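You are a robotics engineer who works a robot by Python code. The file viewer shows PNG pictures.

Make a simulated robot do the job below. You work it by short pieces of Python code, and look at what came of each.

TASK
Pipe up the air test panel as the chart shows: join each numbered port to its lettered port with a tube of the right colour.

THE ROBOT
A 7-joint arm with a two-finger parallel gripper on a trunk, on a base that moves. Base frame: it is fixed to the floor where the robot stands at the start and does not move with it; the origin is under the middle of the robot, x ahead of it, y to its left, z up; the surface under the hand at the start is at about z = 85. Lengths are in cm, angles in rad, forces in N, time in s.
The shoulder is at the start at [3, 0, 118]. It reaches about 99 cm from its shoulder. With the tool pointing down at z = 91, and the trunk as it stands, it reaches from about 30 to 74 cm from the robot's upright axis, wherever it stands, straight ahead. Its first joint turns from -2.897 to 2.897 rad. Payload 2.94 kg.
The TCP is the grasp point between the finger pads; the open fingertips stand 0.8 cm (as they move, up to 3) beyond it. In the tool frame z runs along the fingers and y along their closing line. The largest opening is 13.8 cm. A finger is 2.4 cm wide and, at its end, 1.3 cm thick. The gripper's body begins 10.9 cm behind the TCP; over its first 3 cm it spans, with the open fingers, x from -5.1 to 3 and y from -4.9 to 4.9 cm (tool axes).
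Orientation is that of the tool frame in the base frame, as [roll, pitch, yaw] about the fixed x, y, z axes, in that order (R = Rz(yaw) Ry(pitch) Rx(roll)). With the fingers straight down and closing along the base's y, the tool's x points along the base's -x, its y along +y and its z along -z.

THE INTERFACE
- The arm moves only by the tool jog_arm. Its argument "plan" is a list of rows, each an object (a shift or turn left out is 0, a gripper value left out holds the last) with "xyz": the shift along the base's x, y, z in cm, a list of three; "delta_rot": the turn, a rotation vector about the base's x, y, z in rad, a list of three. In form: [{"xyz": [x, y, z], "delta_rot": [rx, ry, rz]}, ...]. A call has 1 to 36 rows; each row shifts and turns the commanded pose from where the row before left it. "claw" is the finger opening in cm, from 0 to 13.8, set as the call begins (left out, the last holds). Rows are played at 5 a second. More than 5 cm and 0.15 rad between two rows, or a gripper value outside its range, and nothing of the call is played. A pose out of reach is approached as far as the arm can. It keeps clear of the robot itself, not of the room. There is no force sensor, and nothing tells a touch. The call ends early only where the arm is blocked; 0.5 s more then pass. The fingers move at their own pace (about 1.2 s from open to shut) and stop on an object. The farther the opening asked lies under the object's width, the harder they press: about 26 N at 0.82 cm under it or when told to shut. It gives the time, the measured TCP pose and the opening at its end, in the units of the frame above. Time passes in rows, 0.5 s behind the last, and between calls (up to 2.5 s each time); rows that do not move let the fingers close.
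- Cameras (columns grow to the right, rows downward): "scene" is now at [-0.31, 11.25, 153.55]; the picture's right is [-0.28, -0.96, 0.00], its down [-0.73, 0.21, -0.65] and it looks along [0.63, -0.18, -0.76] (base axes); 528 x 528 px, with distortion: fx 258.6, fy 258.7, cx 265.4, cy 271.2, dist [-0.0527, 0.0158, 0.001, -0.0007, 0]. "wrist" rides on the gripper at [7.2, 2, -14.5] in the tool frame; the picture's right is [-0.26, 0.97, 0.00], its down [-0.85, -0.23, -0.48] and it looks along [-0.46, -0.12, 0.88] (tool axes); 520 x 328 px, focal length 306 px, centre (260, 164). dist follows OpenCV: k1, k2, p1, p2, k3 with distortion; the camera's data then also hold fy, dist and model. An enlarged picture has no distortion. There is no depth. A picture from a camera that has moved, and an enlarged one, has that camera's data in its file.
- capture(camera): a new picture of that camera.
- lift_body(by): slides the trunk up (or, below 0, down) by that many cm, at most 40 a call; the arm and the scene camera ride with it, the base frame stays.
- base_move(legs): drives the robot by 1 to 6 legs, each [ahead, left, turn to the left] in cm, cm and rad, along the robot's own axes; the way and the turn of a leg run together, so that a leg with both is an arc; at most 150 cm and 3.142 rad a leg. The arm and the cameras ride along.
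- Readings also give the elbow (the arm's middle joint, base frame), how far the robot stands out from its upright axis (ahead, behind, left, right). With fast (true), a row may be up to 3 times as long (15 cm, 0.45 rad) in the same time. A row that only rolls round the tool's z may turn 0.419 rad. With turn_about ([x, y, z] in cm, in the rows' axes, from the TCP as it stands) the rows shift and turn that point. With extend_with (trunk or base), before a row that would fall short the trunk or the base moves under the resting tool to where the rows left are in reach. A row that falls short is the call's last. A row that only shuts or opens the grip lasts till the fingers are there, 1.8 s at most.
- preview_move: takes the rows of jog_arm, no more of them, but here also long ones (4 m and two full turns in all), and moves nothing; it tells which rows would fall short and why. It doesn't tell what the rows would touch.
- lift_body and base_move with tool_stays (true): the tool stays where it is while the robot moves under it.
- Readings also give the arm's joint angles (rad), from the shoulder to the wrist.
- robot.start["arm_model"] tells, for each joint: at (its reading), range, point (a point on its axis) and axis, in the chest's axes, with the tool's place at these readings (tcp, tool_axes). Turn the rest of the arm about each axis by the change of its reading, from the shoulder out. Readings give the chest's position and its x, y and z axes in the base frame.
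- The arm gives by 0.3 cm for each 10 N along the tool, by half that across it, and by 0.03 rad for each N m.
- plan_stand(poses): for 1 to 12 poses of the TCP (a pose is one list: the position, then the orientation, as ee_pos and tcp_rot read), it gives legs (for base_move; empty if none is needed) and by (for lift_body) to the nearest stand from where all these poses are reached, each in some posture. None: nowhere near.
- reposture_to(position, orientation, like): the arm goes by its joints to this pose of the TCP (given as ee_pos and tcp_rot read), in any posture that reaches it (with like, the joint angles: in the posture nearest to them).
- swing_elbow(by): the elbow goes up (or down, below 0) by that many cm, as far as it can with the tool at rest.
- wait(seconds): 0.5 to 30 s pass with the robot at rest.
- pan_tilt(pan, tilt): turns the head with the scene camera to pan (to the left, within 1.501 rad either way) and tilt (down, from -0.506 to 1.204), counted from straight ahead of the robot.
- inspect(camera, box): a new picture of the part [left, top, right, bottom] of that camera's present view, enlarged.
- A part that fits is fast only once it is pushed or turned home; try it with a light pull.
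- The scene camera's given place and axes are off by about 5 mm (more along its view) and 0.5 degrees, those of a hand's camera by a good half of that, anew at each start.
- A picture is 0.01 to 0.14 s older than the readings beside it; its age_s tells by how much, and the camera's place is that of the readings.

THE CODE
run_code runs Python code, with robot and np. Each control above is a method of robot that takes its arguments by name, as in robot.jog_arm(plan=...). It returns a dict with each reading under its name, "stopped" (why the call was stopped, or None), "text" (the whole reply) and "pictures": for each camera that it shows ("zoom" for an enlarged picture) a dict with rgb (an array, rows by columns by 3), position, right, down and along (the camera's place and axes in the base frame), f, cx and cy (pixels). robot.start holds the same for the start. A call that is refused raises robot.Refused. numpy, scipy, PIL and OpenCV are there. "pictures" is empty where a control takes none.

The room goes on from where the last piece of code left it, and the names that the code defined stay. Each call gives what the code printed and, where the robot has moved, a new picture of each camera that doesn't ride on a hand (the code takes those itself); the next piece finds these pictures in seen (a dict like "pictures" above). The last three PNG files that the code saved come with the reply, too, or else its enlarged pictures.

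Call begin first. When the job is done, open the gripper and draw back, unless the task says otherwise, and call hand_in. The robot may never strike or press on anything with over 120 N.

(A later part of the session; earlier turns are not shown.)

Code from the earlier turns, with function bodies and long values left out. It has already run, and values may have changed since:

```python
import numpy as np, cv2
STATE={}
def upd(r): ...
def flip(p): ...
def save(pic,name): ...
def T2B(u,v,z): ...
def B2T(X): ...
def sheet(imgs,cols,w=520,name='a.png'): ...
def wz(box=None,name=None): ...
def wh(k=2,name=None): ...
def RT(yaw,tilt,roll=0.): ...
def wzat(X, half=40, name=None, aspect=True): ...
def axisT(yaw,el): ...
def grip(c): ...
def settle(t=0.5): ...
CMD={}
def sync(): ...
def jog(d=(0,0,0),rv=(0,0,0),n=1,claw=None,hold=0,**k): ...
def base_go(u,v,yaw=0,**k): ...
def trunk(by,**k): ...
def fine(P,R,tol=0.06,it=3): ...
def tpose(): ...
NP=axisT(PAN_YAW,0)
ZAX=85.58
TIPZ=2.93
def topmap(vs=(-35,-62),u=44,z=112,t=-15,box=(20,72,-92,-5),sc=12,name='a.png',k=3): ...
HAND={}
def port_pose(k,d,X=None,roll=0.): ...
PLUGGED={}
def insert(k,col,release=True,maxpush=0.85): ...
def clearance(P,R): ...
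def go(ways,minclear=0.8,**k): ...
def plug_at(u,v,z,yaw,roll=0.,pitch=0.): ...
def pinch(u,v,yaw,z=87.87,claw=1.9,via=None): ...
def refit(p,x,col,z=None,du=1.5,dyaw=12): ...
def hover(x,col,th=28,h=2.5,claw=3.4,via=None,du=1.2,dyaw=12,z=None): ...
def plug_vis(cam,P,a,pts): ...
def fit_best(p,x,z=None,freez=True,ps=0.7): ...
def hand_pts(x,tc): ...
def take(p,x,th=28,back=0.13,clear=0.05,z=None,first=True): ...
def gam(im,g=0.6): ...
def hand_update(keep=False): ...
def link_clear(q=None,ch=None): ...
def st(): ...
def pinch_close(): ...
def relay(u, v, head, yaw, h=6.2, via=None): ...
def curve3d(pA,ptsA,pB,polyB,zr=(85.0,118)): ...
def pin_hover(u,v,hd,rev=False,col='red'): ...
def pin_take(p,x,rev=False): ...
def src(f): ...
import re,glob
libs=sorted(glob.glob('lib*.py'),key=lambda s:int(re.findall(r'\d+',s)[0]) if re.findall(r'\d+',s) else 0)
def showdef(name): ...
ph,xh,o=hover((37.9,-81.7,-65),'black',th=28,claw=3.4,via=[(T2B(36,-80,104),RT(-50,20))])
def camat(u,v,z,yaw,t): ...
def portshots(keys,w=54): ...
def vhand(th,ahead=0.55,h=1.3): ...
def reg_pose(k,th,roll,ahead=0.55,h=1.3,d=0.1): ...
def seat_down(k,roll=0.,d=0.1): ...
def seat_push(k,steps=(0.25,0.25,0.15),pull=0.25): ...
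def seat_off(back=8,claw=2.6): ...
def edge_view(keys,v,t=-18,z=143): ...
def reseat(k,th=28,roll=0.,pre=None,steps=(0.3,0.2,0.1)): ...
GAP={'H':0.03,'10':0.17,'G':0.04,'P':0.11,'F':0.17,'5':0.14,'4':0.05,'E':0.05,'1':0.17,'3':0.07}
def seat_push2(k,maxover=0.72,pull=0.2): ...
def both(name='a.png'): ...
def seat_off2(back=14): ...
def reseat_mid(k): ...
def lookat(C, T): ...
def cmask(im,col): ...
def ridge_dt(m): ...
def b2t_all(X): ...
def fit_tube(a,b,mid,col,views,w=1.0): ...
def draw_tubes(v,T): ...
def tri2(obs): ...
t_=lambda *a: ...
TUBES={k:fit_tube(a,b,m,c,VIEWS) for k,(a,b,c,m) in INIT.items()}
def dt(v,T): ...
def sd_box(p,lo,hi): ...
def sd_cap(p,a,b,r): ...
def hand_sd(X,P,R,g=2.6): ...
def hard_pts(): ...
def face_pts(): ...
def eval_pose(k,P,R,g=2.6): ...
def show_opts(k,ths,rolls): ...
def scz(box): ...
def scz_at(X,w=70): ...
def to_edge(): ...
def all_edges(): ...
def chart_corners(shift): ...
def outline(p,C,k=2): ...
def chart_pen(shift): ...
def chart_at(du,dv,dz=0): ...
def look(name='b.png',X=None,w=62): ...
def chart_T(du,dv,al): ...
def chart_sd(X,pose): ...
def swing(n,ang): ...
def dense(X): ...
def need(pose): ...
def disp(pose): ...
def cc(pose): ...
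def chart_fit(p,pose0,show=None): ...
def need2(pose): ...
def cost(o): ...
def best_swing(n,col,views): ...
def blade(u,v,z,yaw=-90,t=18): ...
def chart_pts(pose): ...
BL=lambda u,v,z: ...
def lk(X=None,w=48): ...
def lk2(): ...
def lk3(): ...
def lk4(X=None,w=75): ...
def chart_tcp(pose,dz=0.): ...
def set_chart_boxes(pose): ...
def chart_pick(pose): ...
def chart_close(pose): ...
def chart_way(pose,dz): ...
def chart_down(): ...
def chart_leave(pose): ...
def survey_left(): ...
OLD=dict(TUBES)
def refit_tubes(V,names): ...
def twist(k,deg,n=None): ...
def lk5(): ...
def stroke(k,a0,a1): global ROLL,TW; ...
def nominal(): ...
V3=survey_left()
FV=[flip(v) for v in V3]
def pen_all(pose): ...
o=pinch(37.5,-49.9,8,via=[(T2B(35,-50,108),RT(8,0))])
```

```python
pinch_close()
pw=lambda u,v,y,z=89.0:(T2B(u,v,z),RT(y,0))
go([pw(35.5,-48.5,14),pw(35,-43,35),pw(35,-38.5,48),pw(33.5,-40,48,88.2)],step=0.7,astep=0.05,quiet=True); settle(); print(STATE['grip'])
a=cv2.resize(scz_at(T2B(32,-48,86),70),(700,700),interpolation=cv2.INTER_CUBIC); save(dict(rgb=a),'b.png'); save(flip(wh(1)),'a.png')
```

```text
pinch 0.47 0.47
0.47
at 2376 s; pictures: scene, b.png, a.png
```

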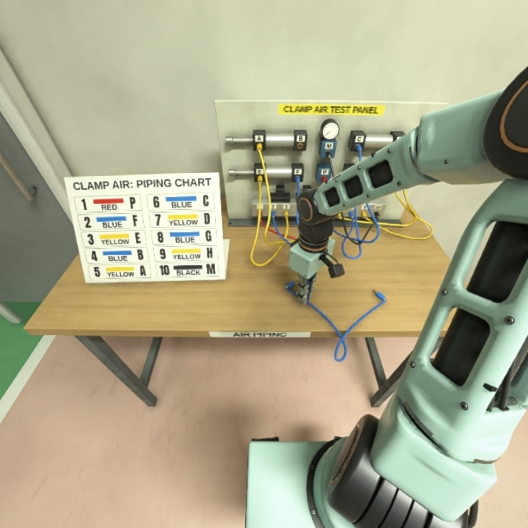

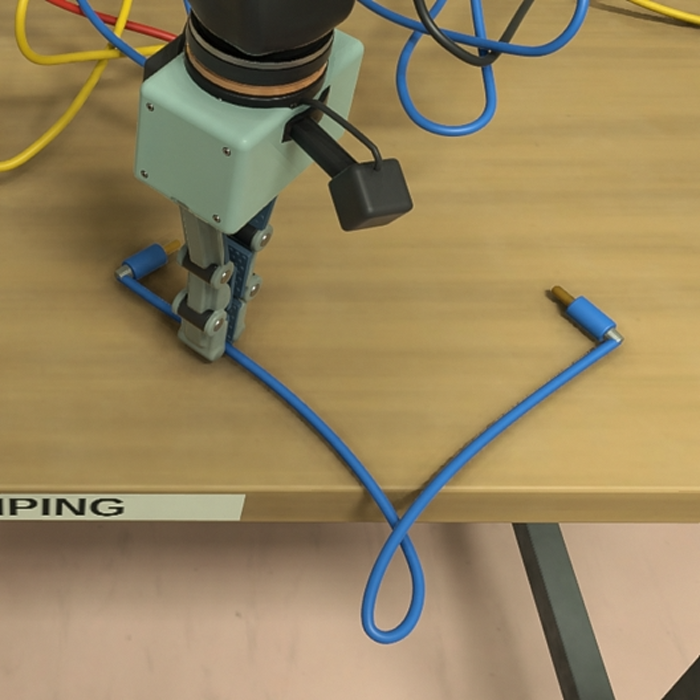

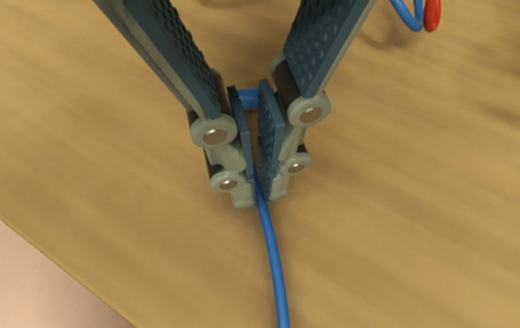

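```python
go([pw(33.0,-42.2,36,88.0)],step=0.4,astep=0.04,quiet=True); settle()
a=cv2.resize(scz_at(T2B(32,-48,86),70),(700,700),interpolation=cv2.INTER_CUBIC)
grip(1.9); settle(); jog((0,0,9),n=5); settle()
b=cv2.resize(scz_at(T2B(32,-48,86),70),(700,700),interpolation=cv2.INTER_CUBIC); sheet([a,b],2,700,'b.png')
go([(T2B(31,-45,108),RT(10,0))],quiet=True)
ms=topmap(vs=(-48,),u=30,z=112,t=-12,box=(12,56,-76,-24),sc=16); print(STATE['q'])
```

```text
[0.789, 0.223, 0.813, 1.573, -0.157, 1.627, 0.049]
at 2384 s; pictures: scene, b.png, a.png
```

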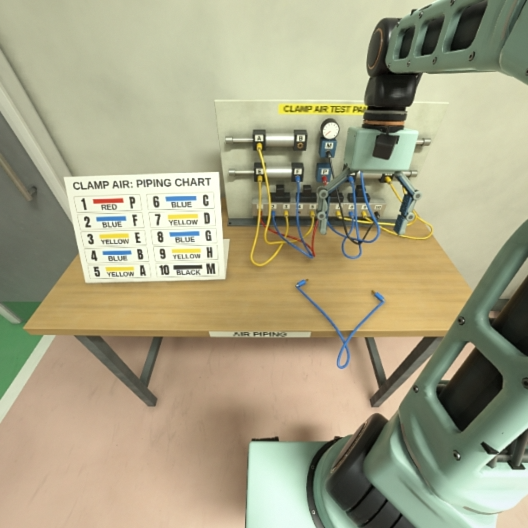

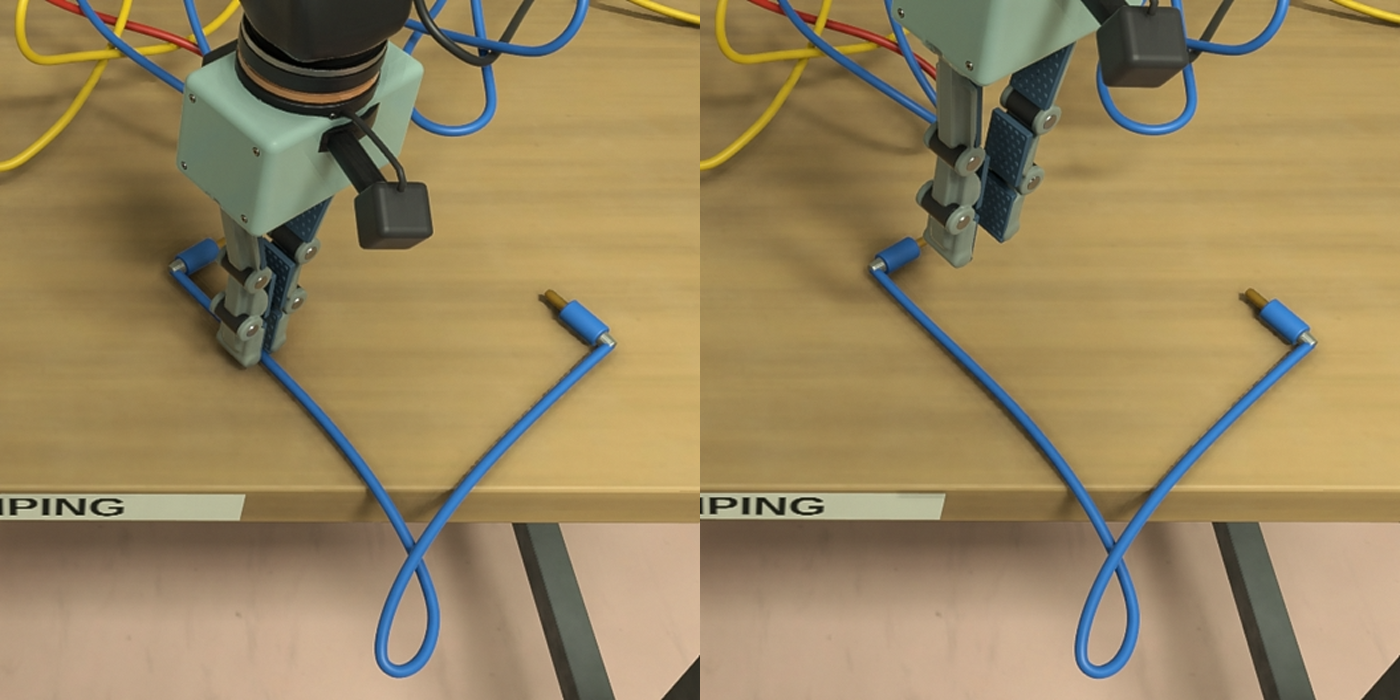

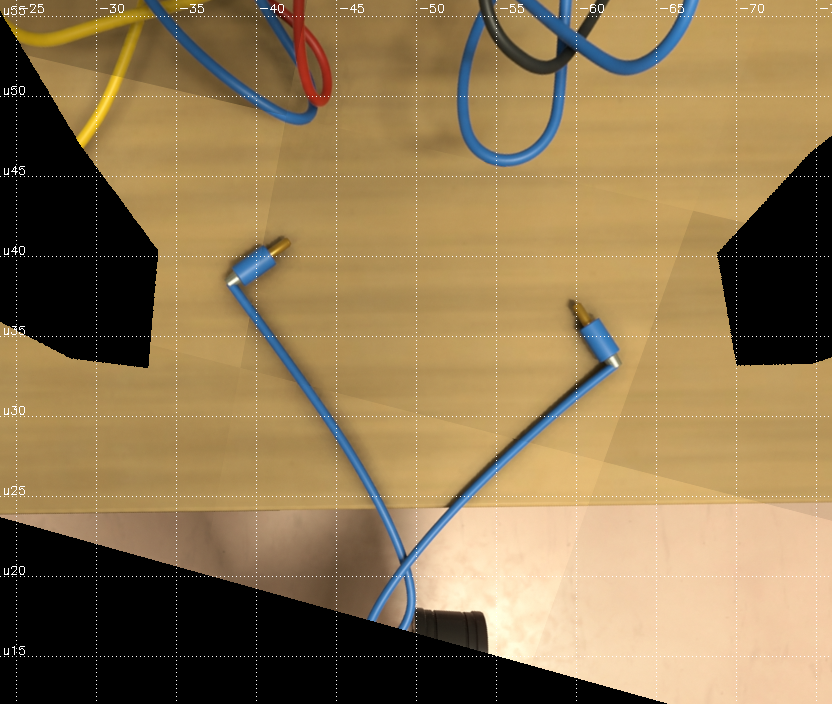

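```python
ph,xh,o=hover((40.4,-40.9,-54),'blue',th=32,claw=3.2,via=[(T2B(36,-40,104),RT(-40,20))])
print(xh,ph.get('good'),STATE['q'],link_clear())
save(dict(rgb=gam(o,0.8)),'a.png')
```

```text
Traceback (most recent call last):
  File "code257", line 1, in <module>
    ph,xh,o=hover((40.4,-40.9,-54),'blue',th=32,claw=3.2,via=[(T2B(36,-40,104),RT(-40,20))])
            ~~~~~^^^^^^^^^^^^^^^^^^^^^^^^^^^^^^^^^^^^^^^^^^^^^^^^^^^^^^^^^^^^^^^^^^^^^^^^^^^
cv2.error: OpenCV(4.12.0) :-1: error: (-5:Bad argument) in function 'cvtColor'
> Overload resolution failed:
>  - src is not a numpy array, neither a scalar
>  - Expected Ptr<cv::UMat> for argument 'src'
at 2388 s; pictures: scene, 5513_zoom.png
```

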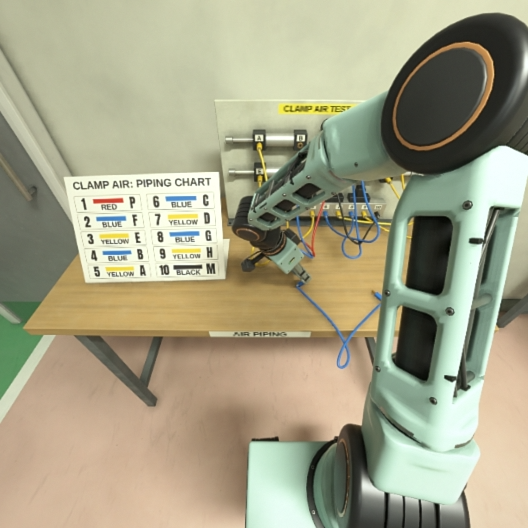

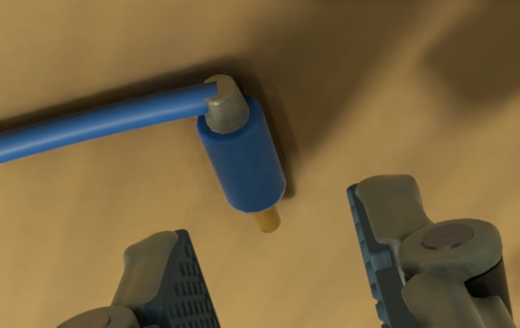

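```python
import ast
oldn={}
for f in libs:
    if int(re.findall(r'\d+',f)[0])>30: continue
    for nd in ast.parse(open(f).read()).body:
        if isinstance(nd,ast.FunctionDef): oldn[nd.name]=f
        elif isinstance(nd,ast.Assign):
            for t in nd.targets:
                for x in ast.walk(t):
                    if isinstance(x,ast.Name): oldn[x.id]=f
mine='cmask dt swing dense need need2 disp cc outline look blade both twist stroke nominal cost src scz scz_at ridge_dt NC BB HP HN FP UP eb REF OFF RC GR SW TW CP CG WP BL TMP GAP OLD INIT TIPS VIEWS FV A W P R t_ pw lk camat lookat portshots vhand reseat sd_box sd_cap hand_sd tri2 SHIFT AXP ROLL keep libs V2 V3 Pp Rp Po Ro m m0 m1 m2 s z a b c w r x o p q e h im res pose n med top code k ws zt d dz al du dv ch c0 Rc0 Rc sl'.split()
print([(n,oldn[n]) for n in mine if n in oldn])
showdef('cmask')
```

```text
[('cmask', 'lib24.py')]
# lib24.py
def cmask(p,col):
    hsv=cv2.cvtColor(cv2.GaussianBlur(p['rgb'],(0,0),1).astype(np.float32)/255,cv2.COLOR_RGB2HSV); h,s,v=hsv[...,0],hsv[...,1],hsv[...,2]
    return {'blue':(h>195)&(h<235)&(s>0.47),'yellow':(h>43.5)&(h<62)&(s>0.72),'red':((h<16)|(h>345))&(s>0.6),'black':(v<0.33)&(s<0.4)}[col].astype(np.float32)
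at 2388 s; pictures: none, as the robot has not moved
```

```python
_cm_new=cmask
def _cm_old(p,col):
    hsv=cv2.cvtColor(cv2.GaussianBlur(p['rgb'],(0,0),1).astype(np.float32)/255,cv2.COLOR_RGB2HSV); h,s,v=hsv[...,0],hsv[...,1],hsv[...,2]
    return {'blue':(h>195)&(h<235)&(s>0.47),'yellow':(h>43.5)&(h<62)&(s>0.72),'red':((h<16)|(h>345))&(s>0.6),'black':(v<0.33)&(s<0.4)}[col].astype(np.float32)
def cmask(p,col): return _cm_old(p,col) if isinstance(p,dict) else _cm_new(p,col)
x=np.array([40.4,-40.9,ZAX,-54,0.])
ph=wzat(T2B(*x[:3])-axisT(x[3],0)*0.8,56); xh,o=refit(ph,x,'blue',None,1.2,12); print(xh,ph['good'],STATE['q'],link_clear())
save(dict(rgb=gam(o,0.8)),'a.png')
```

```text
fit [ 40.103 -41.072  85.58  -54.422] search 0.44 {'n': 62, 'inl': 0.95, 'med': 0.23}
[ 40.103 -41.072  85.58  -54.422  -0.   ] True [0.183, 0.483, 0.695, 2.042, -1.119, 0.988, 2.18] (11.3, 'chart')
at 2388 s; pictures: a.png
```

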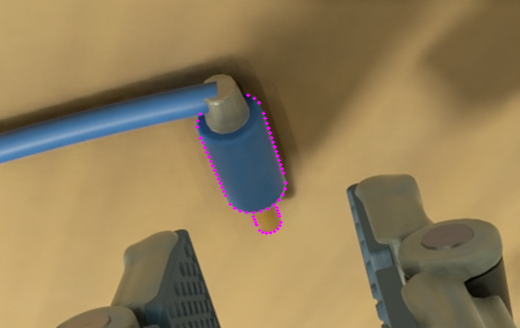

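```python
o=take(ph,xh,th=32,back=0.15)
jog((0,0,2.5),n=3); settle(); print(STATE['grip'])
o2=hand_update(keep=True); print(HAND['x'])
sheet([gam(o,0.8),gam(o2,0.8)],2,760,'a.png')
```

```text
low [ 40.013 -40.998  85.61  -54.468  -0.408] {'n': 54, 'inl': 0.94, 'med': 0.2}
 down [ 39.949 -41.039  85.594 -54.524  -0.385] {'n': 53, 'inl': 0.92, 'med': 0.18} e [ 0.047  0.032 -0.055]
 tool [-0.967  0.045  3.585] ahead of finger 0.15 grip 1.4
1.4
 hand [ -1.041  -0.038   3.525 -32.104  -0.048] d [-0.074 -0.003 -0.059  0.321 -0.048] {'n': 25, 'inl': 0.88, 'med': 0.25} 1.4
[ -0.967  -0.035   3.585 -32.425   0.   ]
at 2394 s; pictures: scene, a.png
```

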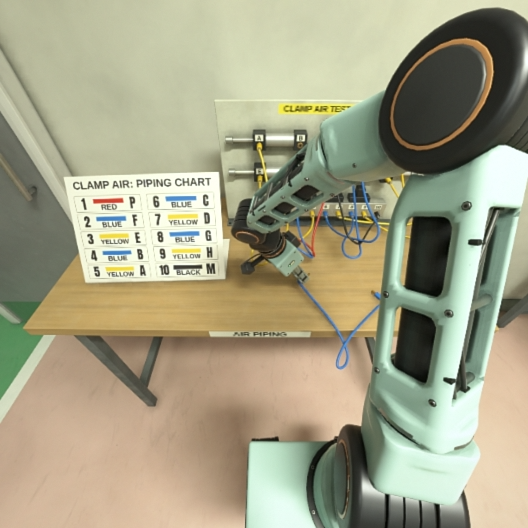

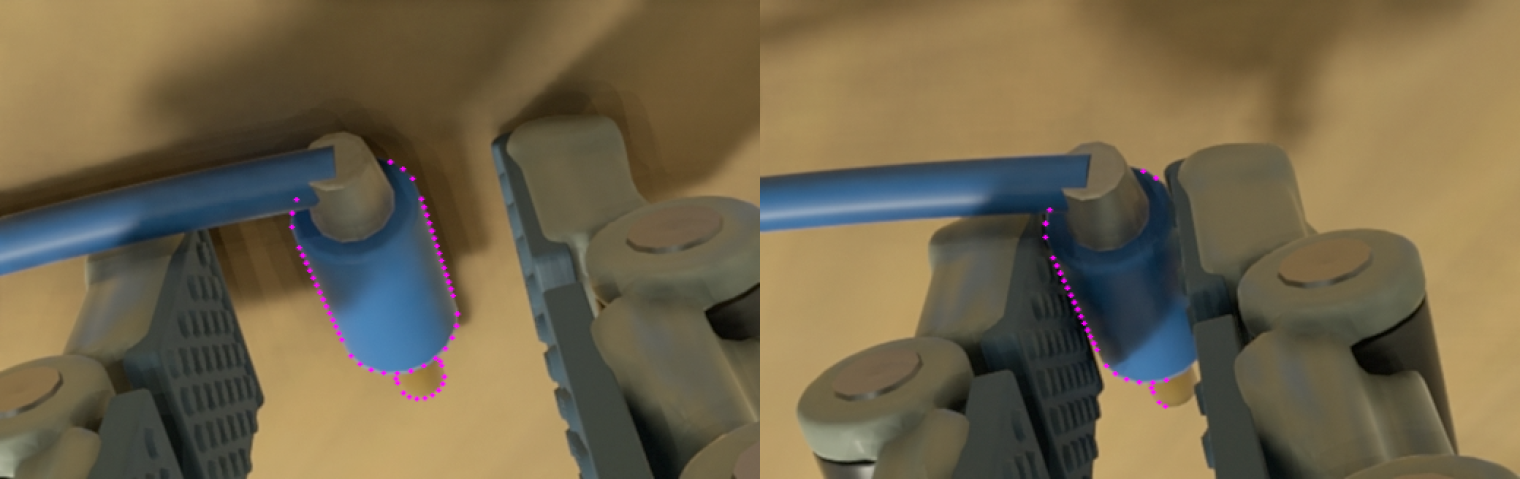

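```python
HAND['x']=(HAND['x']+np.array([-1.041,-0.035,3.525,-32.104,0]))/2; HAND['roll']=10.
def lk6(): return cv2.resize(scz_at(T2B(42,-48,92),80),(700,700),interpolation=cv2.INTER_CUBIC)
go([plug_at(41,-40,93,-25),plug_at(44,-41,99,0)],step=1.0,astep=0.06,quiet=True); settle(); a=lk6(); print(STATE['grip'],STATE['q'])
trunk(4,tool_stays=True)
go([plug_at(50,-42.5,105,0,5)],step=1.0,astep=0.06,quiet=True); settle(); b=lk6(); print(STATE['grip'],STATE['q'],link_clear())
sheet([a,b],2,700,'a.png'); save(flip(wh(1)),'b.png')
for roll in (6,10,14):
    P,R=port_pose('4',2.0,roll=roll); zt=R[:,2]
    print(roll,[(s,round(float(eval_pose('4',P-s*zt,R,1.4)[0]),1),eval_pose('4',P-s*zt,R,1.4)[1]) for s in (12,8,4,0)],eval_pose('4',*port_pose('4',0,roll=roll),1.4))
```

```text
1.4 [0.876, 0.061, 0.97, 2.154, -0.264, 0.405, 0.312]
trunk left [-32.3, 13.0] None
1.4 [0.925, 0.269, 1.031, 1.946, -0.372, 0.503, 0.335] (28.5, 'chart')
6 [(12, 5.3, {}), (8, 5.2, {'2F': (0.2, 1)}), (4, 3.8, {'2F': (1.0, 2)}), (0, 1.8, {'2F': (1.5, 2), '1P': (0.6, 2)})] (np.float64(1.032169929383561), {'2F': (1.1, 2), '1P': (0.4, 2)})
10 [(12, 5.5, {}), (8, 5.2, {}), (4, 3.6, {'2F': (0.3, 2), '1P': (0.6, 2)}), (0, 1.8, {'2F': (1.1, 2), '1P': (1.3, 2)})] (np.float64(0.7506655006466394), {'2F': (1.3, 2), '1P': (1.2, 2)})
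14 [(12, 5.7, {}), (8, 5.4, {'1P': (0.5, 1)}), (4, 3.3, {'1P': (1.3, 2)}), (0, 1.7, {'2F': (0.4, 2), '1P': (1.0, 2), '10M': (0.3, 3)})] (np.float64(0.6786117768475581), {'2F': (0.6, 2), '1P': (1.0, 2), '10M': (0.8, 3)})
at 2403 s; pictures: scene, a.png, b.png
```

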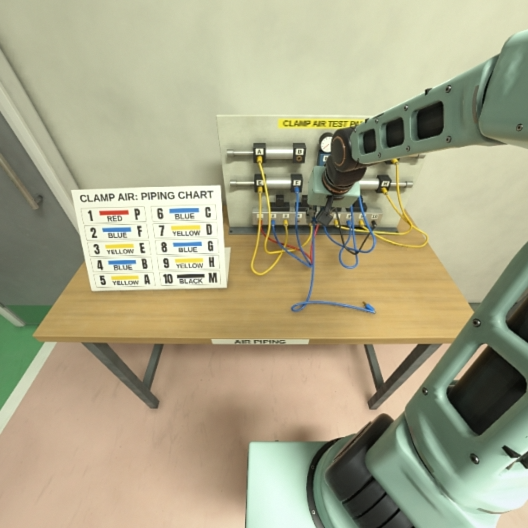

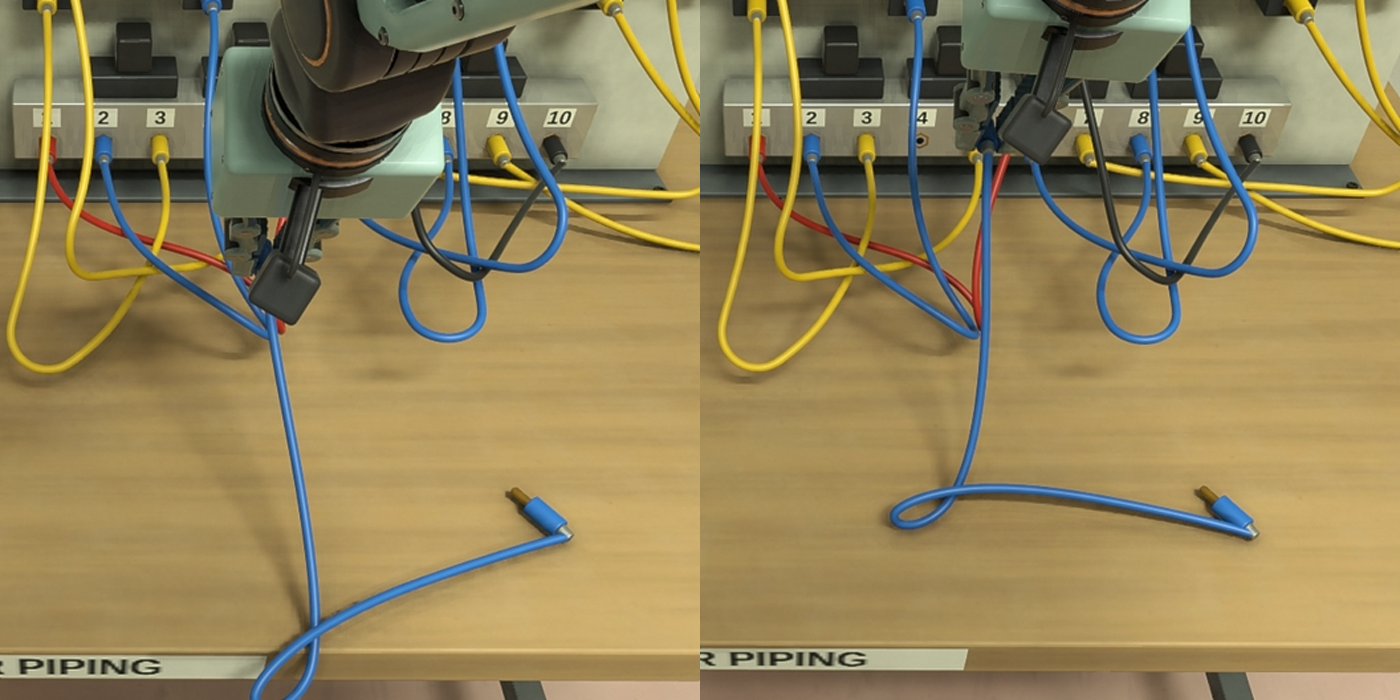

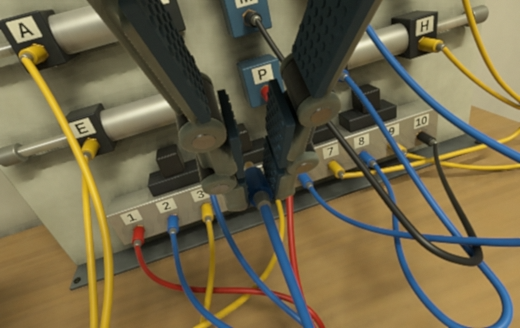

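```python
P,R=port_pose('4',2.6,roll=10); zt=R[:,2]
def lk7(): return cv2.resize(scz_at(T2B(48,-45,92),62),(700,700),interpolation=cv2.INTER_CUBIC)
go([(P-16*zt,R),(P-10*zt,R)],step=1.0,astep=0.06,quiet=True); settle(); a=lk7(); W=[flip(wh(1))['rgb']]; print(STATE['grip'],STATE['q'])
go([(P-5*zt,R)],step=0.8,quiet=True); settle(); b=lk7(); W.append(flip(wh(1))['rgb']); print(STATE['grip'],STATE['q'],link_clear())
sheet([a,b],2,700,'a.png'); sheet([gam(w,0.8) for w in W],2,700,'b.png')
```

```text
1.4 [0.661, 0.625, 0.824, 1.656, -0.557, 0.496, 0.394]
1.4 [0.553, 0.723, 0.728, 1.588, -0.609, 0.449, 0.431] (17.0, 'panel')
at 2409 s; pictures: scene, a.png, b.png
```

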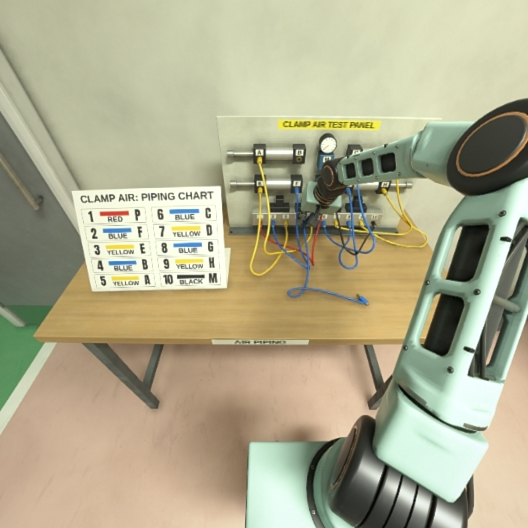

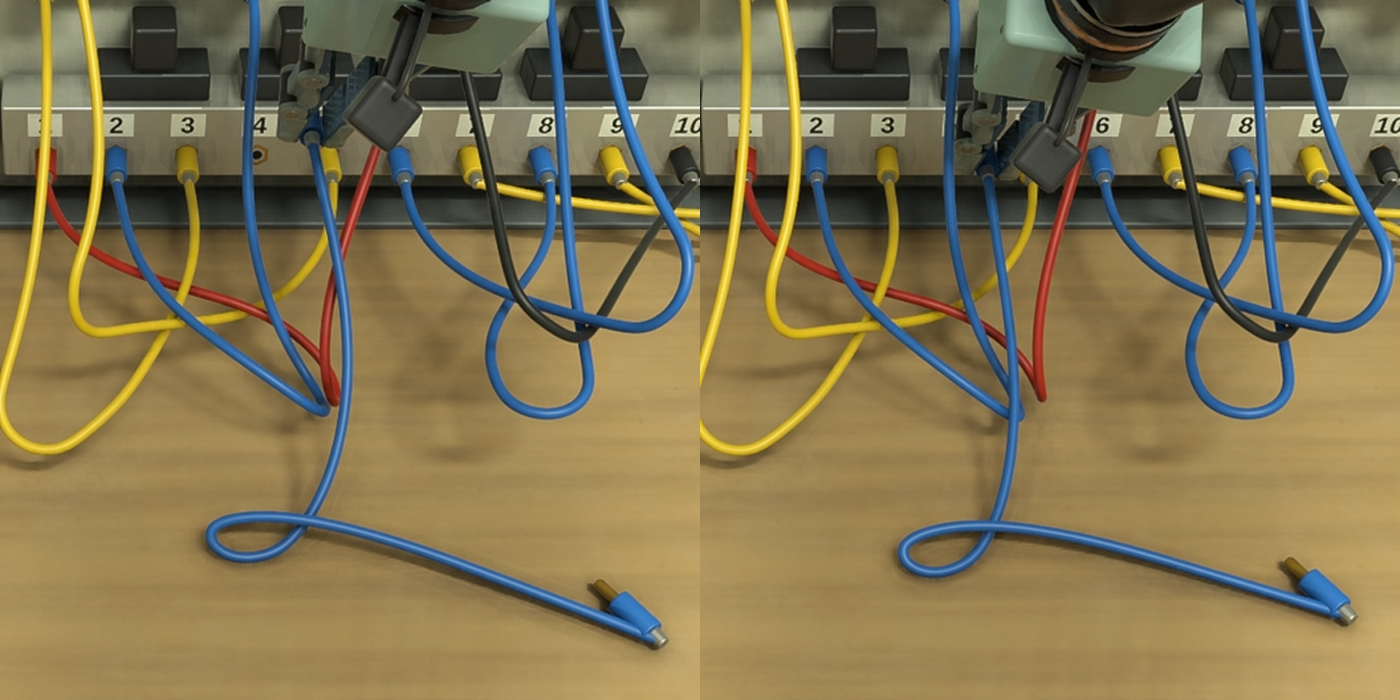

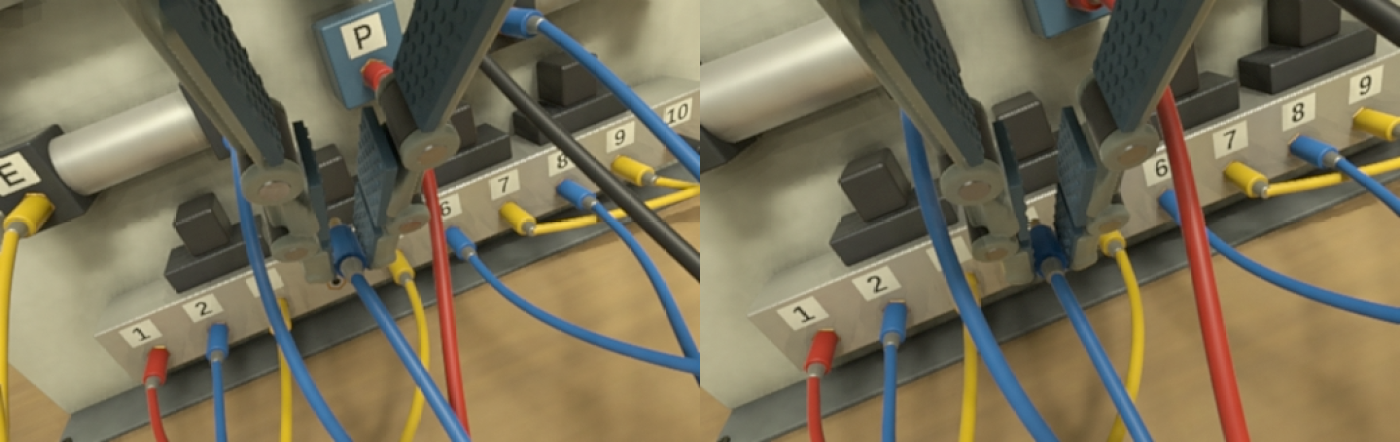

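```python
go([(P,R)],step=0.7,quiet=True); settle(); o=hand_update(keep=True)
ok,ims=insert('4','blue',release=False)
sheet([gam(i,0.75) for i in ims]+[gam(flip(wh(1))['rgb'],0.8)],3,520,'b.png'); save(dict(rgb=lk7()),'a.png')
```

```text
hand [ -1.032  -0.047   3.566 -32.032  -0.186] d [-0.065 -0.012 -0.019  0.394 -0.186] {'n': 29, 'inl': 0.76, 'med': 0.44} 1.4
 aligned 4 it 2 feat 4 [-0.067  0.05   0.083] [-2.007 -0.047  0.049 -0.273 -0.232]
 in -0.75 [-0.947 -0.023 -0.101 -0.122 -0.409]
 push 0.4 [-0.197 -0.047 -0.139 -0.035 -0.782]
 push 0.55 [ 0.152 -0.042 -0.144 -0.195 -0.548]
 pull [ 0.148 -0.043 -0.131 -0.356  0.106]
RESULT 4 True
at 2421 s; pictures: scene, b.png, a.png
```

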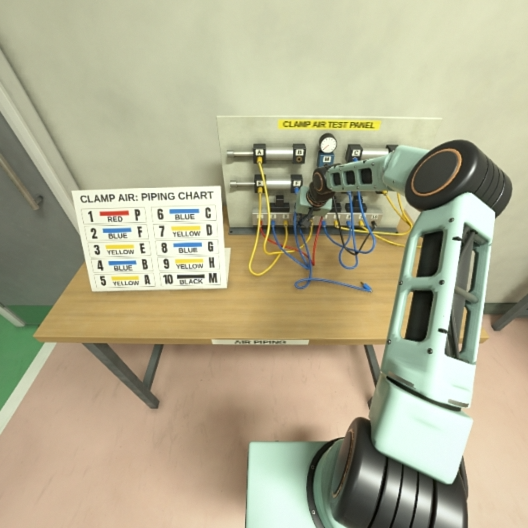

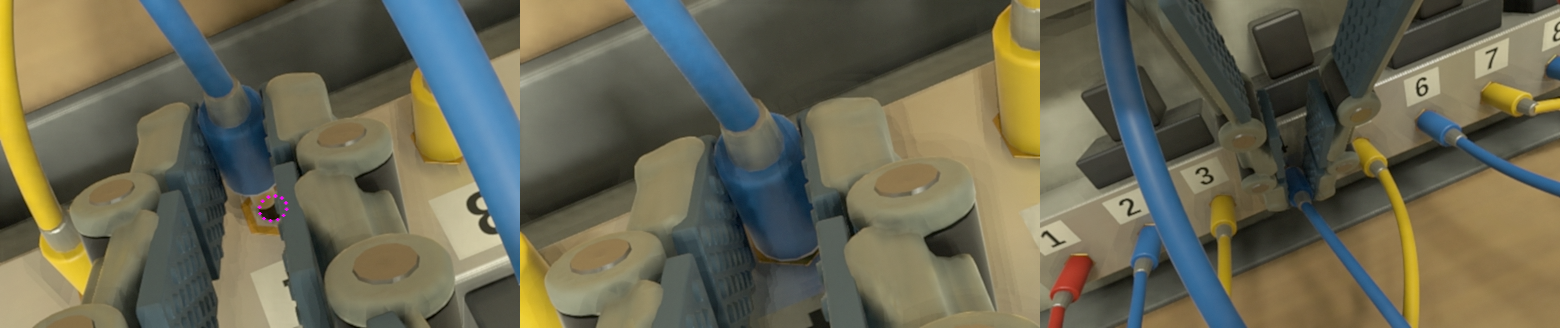

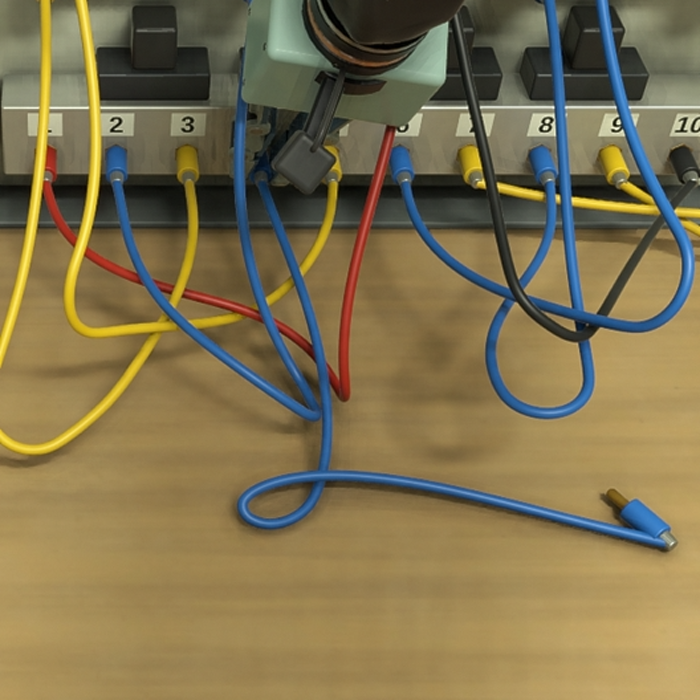

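```python
PLUGGED['4']='blue'; grip(2.4)
P,R=reg_pose('4',32,10,d=0.0); zt=R[:,2]; seat_down('4',10,d=0.0); GAP['4']=0.06
ims=seat_push2('4'); grip(2.4); A=[]
for s in (3,7,12):
    go([(P-s*zt-(0.3 if s<4 else 1.5)*NP,R)],step=0.8,quiet=True); settle(); A.append(cv2.resize(scz_at(T2B(52,-44,97),56),(520,520),interpolation=cv2.INTER_CUBIC))
sheet(A,3,520,'a.png'); save(dict(rgb=gam(flip(wh(1))['rgb'],0.8)),'b.png')
```

```text
at [-0.048  0.006 -0.105  0.169  0.465]
 at [ 0.019  0.052 -0.014  0.164 -0.065]
 grip 1.42
 closed [ 0.012  0.006 -0.018 -0.144 -0.068]
 push 0.4 [ 0.009 -0.01  -0.011 -0.011 -0.33 ]
 push 0.52 [ 0.048 -0.018 -0.019  0.099 -0.425]
 push 0.64 [ 0.047 -0.025 -0.028  0.13  -0.612]
 pull [ 0.019 -0.009 -0.01  -0.045 -0.046]
at 2439 s; pictures: scene, a.png, b.png
```

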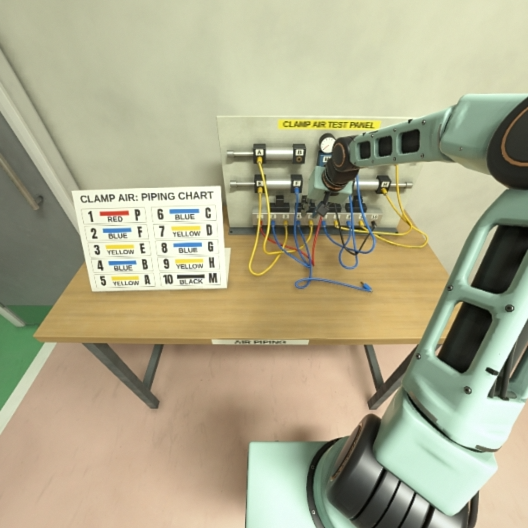

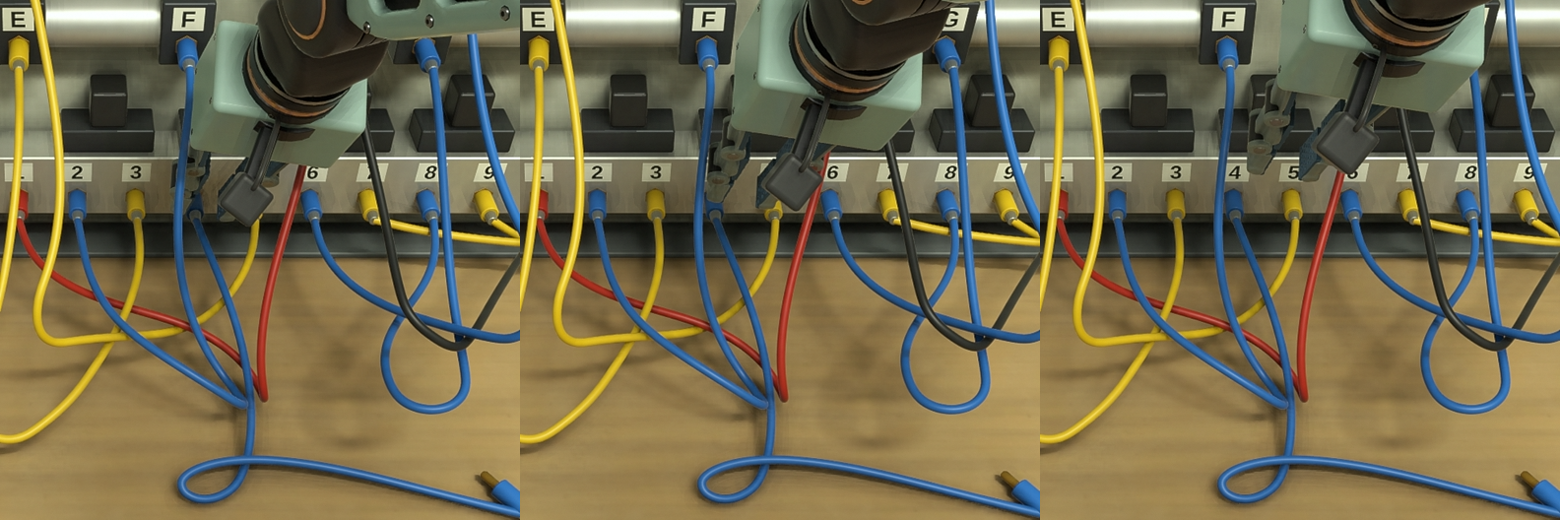

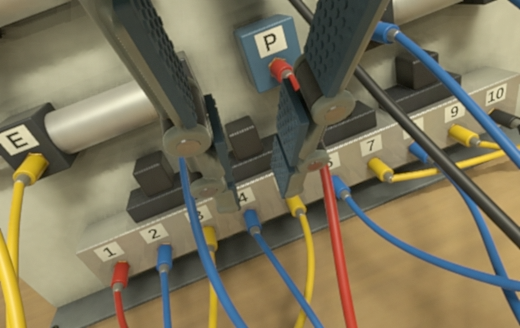

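```python
go([(P-24*zt-2*NP,R)],step=1.5,quiet=True); HAND.clear()
go([(T2B(40,-50,116),RT(0,10))],quiet=True); trunk(-4)
r=upd(robot.swing_elbow(by=25)); sync(); print(STATE['q'])
ms=topmap(vs=(-52,),u=33,z=112,t=-12,box=(20,58,-76,-28),sc=18); print(STATE['q'])
```

```text
trunk left [-28.3, 17.0] None
[0.956, 0.239, 0.979, 1.588, -0.209, 1.246, 0.054]
[0.864, 0.361, 0.911, 1.452, -0.271, 1.676, 0.056]
at 2447 s; pictures: scene, a.png
```

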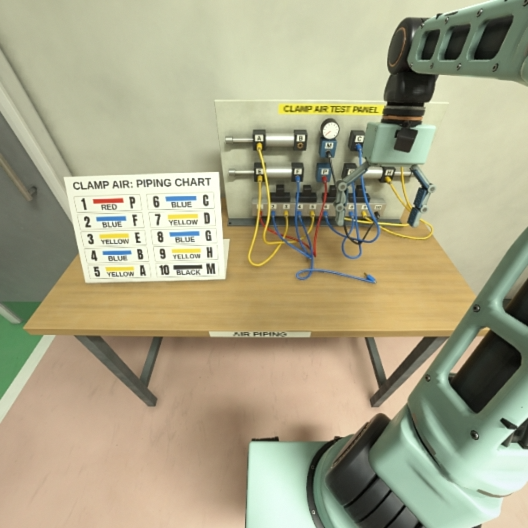

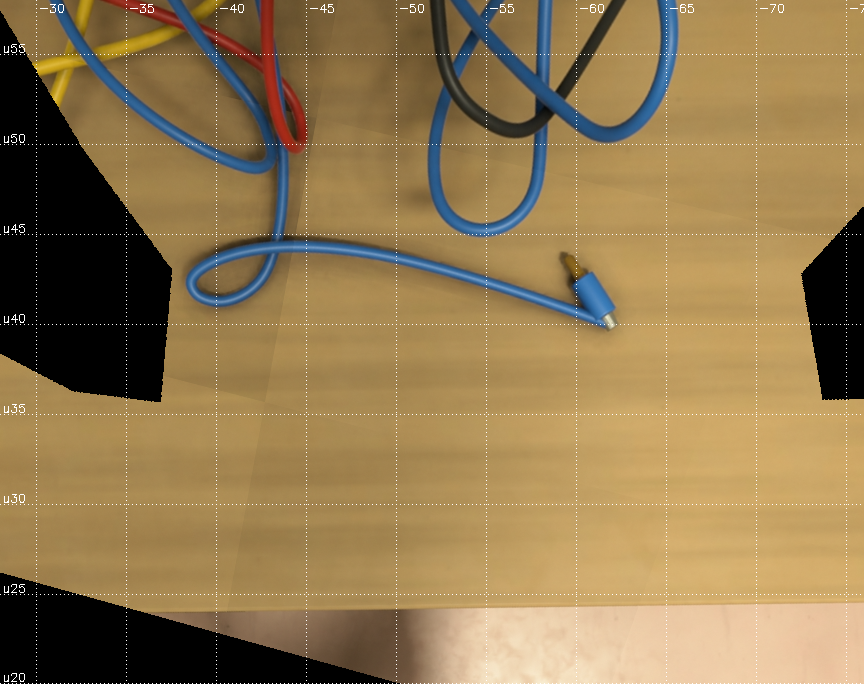

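```python
def low_tip(u,v,yaw,t,clear=0.12):
    # closed fingertips; (u,v) = the low rear edge of the tips
    R=RT(yaw,t); return T2B(u,v,84.88+clear)-R@np.array([1.2,0,TIPZ]),R
def tube_clear(P,R,g=0): return sorted((round(float(hand_sd(dense(X),P,R,g).min()-0.3),1),n) for n,X in TUBES.items())[:2]
for (u,v,yaw,t) in [(44.3,-56.0,30,40),(44.3,-56.0,50,40),(44.3,-55.8,15,45),(44.3,-55.8,0,45),(45.6,-48,0,35),(45.6,-48,-30,30),(45.4,-49,-20,40)]:
    P,R=low_tip(u,v,yaw,t); zt=R[:,2]
    print((u,v,yaw,t),tube_clear(P,R),tube_clear(P+[0,0,2],R),tube_clear(P+[0,0,2]-5*zt,R),tube_clear(P+[0,0,2]-10*zt,R),clearance(P,R))
```

```text
(44.3, -56.0, 30, 40) [(1.5, '8G'), (1.8, '6C')] [(0.4, '8G'), (2.4, '6C')] [(0.4, '8G'), (3.3, '6C')] [(3.4, '6C'), (4.1, '8G')] (5.7, 'table', 0)
(44.3, -56.0, 50, 40) [(0.9, '6C'), (2.1, '8G')] [(0.9, '8G'), (1.6, '6C')] [(0.9, '8G'), (2.7, '6C')] [(2.7, '6C'), (4.5, '8G')] (5.7, 'table', 0)
(44.3, -55.8, 15, 45) [(1.7, '8G'), (3.8, '6C')] [(0.4, '8G'), (4.1, '6C')] [(0.5, '8G'), (4.2, '10M')] [(4.2, '8G'), (4.9, '6C')] (5.1, 'table', 0)
(44.3, -55.8, 0, 45) [(1.4, '8G'), (4.7, '6C')] [(0.1, '8G'), (4.3, '10M')] [(0.2, '8G'), (4.3, '10M')] [(3.9, '8G'), (5.6, '6C')] (5.1, 'table', 0)
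(45.6, -48, 0, 35) [(1.5, '8G'), (2.3, '1P')] [(1.4, '8G'), (1.9, '1P')] [(2.3, '8G'), (4.2, '1P')] [(4.8, '8G'), (5.1, '10M')] (6.2, 'table', 0)
(45.6, -48, -30, 30) [(1.8, '1P'), (1.9, '2F')] [(2.0, '1P'), (2.3, '8G')] [(2.7, '8G'), (3.4, '1P')] [(6.0, '10M'), (6.0, '8G')] (6.6, 'table', 0)
(45.4, -49, -20, 40) [(2.6, '8G'), (3.1, '1P')] [(1.8, '8G'), (3.2, '1P')] [(2.1, '8G'), (4.7, '1P')] [(5.6, '8G'), (6.4, '10M')] (5.7, 'table', 0)
at 2447 s; pictures: none, as the robot has not moved
```

```python
P,R=low_tip(45.6,-49.3,-20,40,0.2); zt=R[:,2]
go([(P+[0,0,2.2]-14*zt,R)],claw=0.0,quiet=True); go([(P+[0,0,2.2]-3*zt,R),(P+[0,0,2.2],R)],step=1.2,quiet=True); fine(P+[0,0,2.2],R); a=wz([150,60,370,200])['rgb']
jog((0,0,-2.2),n=4); settle(); print(B2T(tpose()[0]-P),STATE['q']); b=wz([150,60,370,200])['rgb']
def lk8(): return cv2.resize(scz_at(T2B(42,-52,88),55),(700,700),interpolation=cv2.INTER_CUBIC)
c=lk8()
jog(T2B(-4.8,0.6,0)-T2B(0,0,0),n=10); settle(); d=lk8()
sheet([c,d],2,700,'a.png'); sheet([a,b,wz([150,60,370,200])['rgb']],3,520,'b.png')
```

```text
[-0.072  0.047 -0.036] [-0.073, 0.393, -0.065, 2.262, -2.227, 0.276, 2.557]
at 2460 s; pictures: scene, a.png, b.png
```

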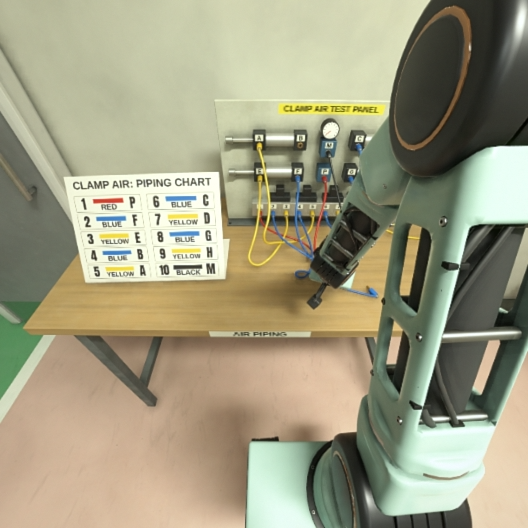

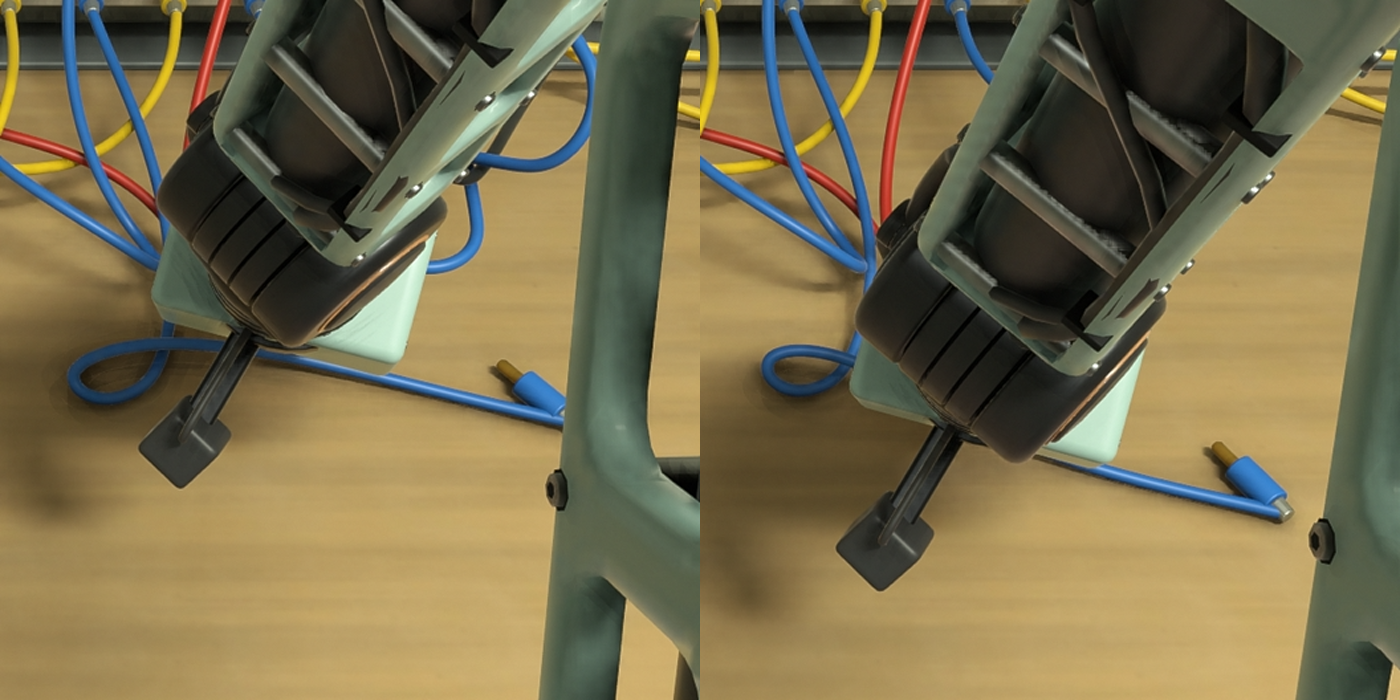

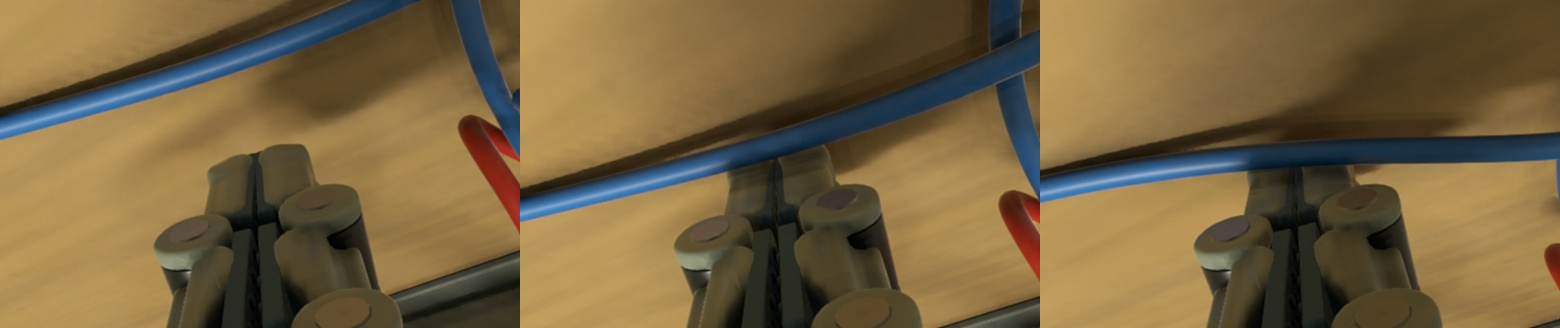

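```python
jog(T2B(-1.2,0.2,0)-T2B(0,0,0),n=3); jog(T2B(2.5,0,0)-T2B(0,0,0),n=4); jog((0,0,3),n=3); go([(CMD['p']-10*CMD['R'][:,2]+[0,0,2],None)],step=1.5,quiet=True)
go([(T2B(33,-52,110),RT(0,5))],quiet=True)
ms=topmap(vs=(-54,),u=32,z=112,t=-12,box=(20,58,-76,-28),sc=18); print(STATE['q'])
```

```text
!! time_s: 2465.5
ee_pos: [46.33, -36.22, 98.72]
tcp_rot: [3.138, 0.7, 3.036]
grip_width: 0.0
joint angles: [-0.283, -0.056, -0.166, 2.428, -1.194, 0.332, 1.55]
elbow: [4.27, -44.41, 142.54]
joints allow a turn about the tool's z of: [0.698, -4.538]
trunk travel left (down, up): [-28.3, 17.1]
robot x, y, heading: [-0.61, -45.39, 0.255]
stands out: [50.2, 28.3, 28.3, 28.3]
chest position: [-0.26, -45.45, 106.24]
chest axes: [[0.9667, 0.2558, 0.0006], [-0.2558, 0.9667, 0.0001], [-0.0005, -0.0002, 1.0]]
head pan, tilt: [0.0, 0.799]
stopped in row 8: the arm was blocked (arm near the robot's body); the commanded pose is now the measured one
Traceback (most recent call last):
  File "code268", line 1, in <module>
    jog(T2B(-1.2,0.2,0)-T2B(0,0,0),n=3); jog(T2B(2.5,0,0)-T2B(0,0,0),n=4); jog((0,0,3),n=3); go([(CMD['p']-10*CMD['R'][:,2]+[0,0,2],None)],step=1.5,quiet=True)
                                                                                             ~~^^^^^^^^^^^^^^^^^^^^^^^^^^^^^^^^^^^^^^^^^^^^^^^^^^^^^^^^^^^^^^^^
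RuntimeError: move stopped
at 2466 s; pictures: scene
```

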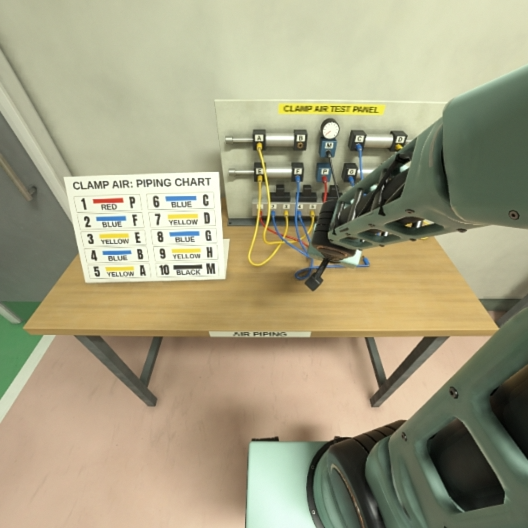

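```python
st()
go([(T2B(36,-48,104),RT(-10,15)),(T2B(34,-52,110),RT(0,0))],step=1.5,quiet=True); print(STATE['q'])
ms=topmap(vs=(-54,),u=33,z=112,t=-12,box=(20,58,-76,-28),sc=18); print(STATE['q'])
```

```text
t 2466.0 T [ 36.23 -46.34  98.68] grip 0.0 q [-0.28 -0.06 -0.17  2.43 -1.2   0.33  1.55] elbowT [ -7. -44. 143.] links (28.5, 'chart')
[-0.211, 0.138, -0.461, 1.662, 0.063, 1.351, -0.244]
[-0.188, 0.297, -0.539, 1.44, 0.087, 1.644, -0.332]
at 2470 s; pictures: scene, a.png
```

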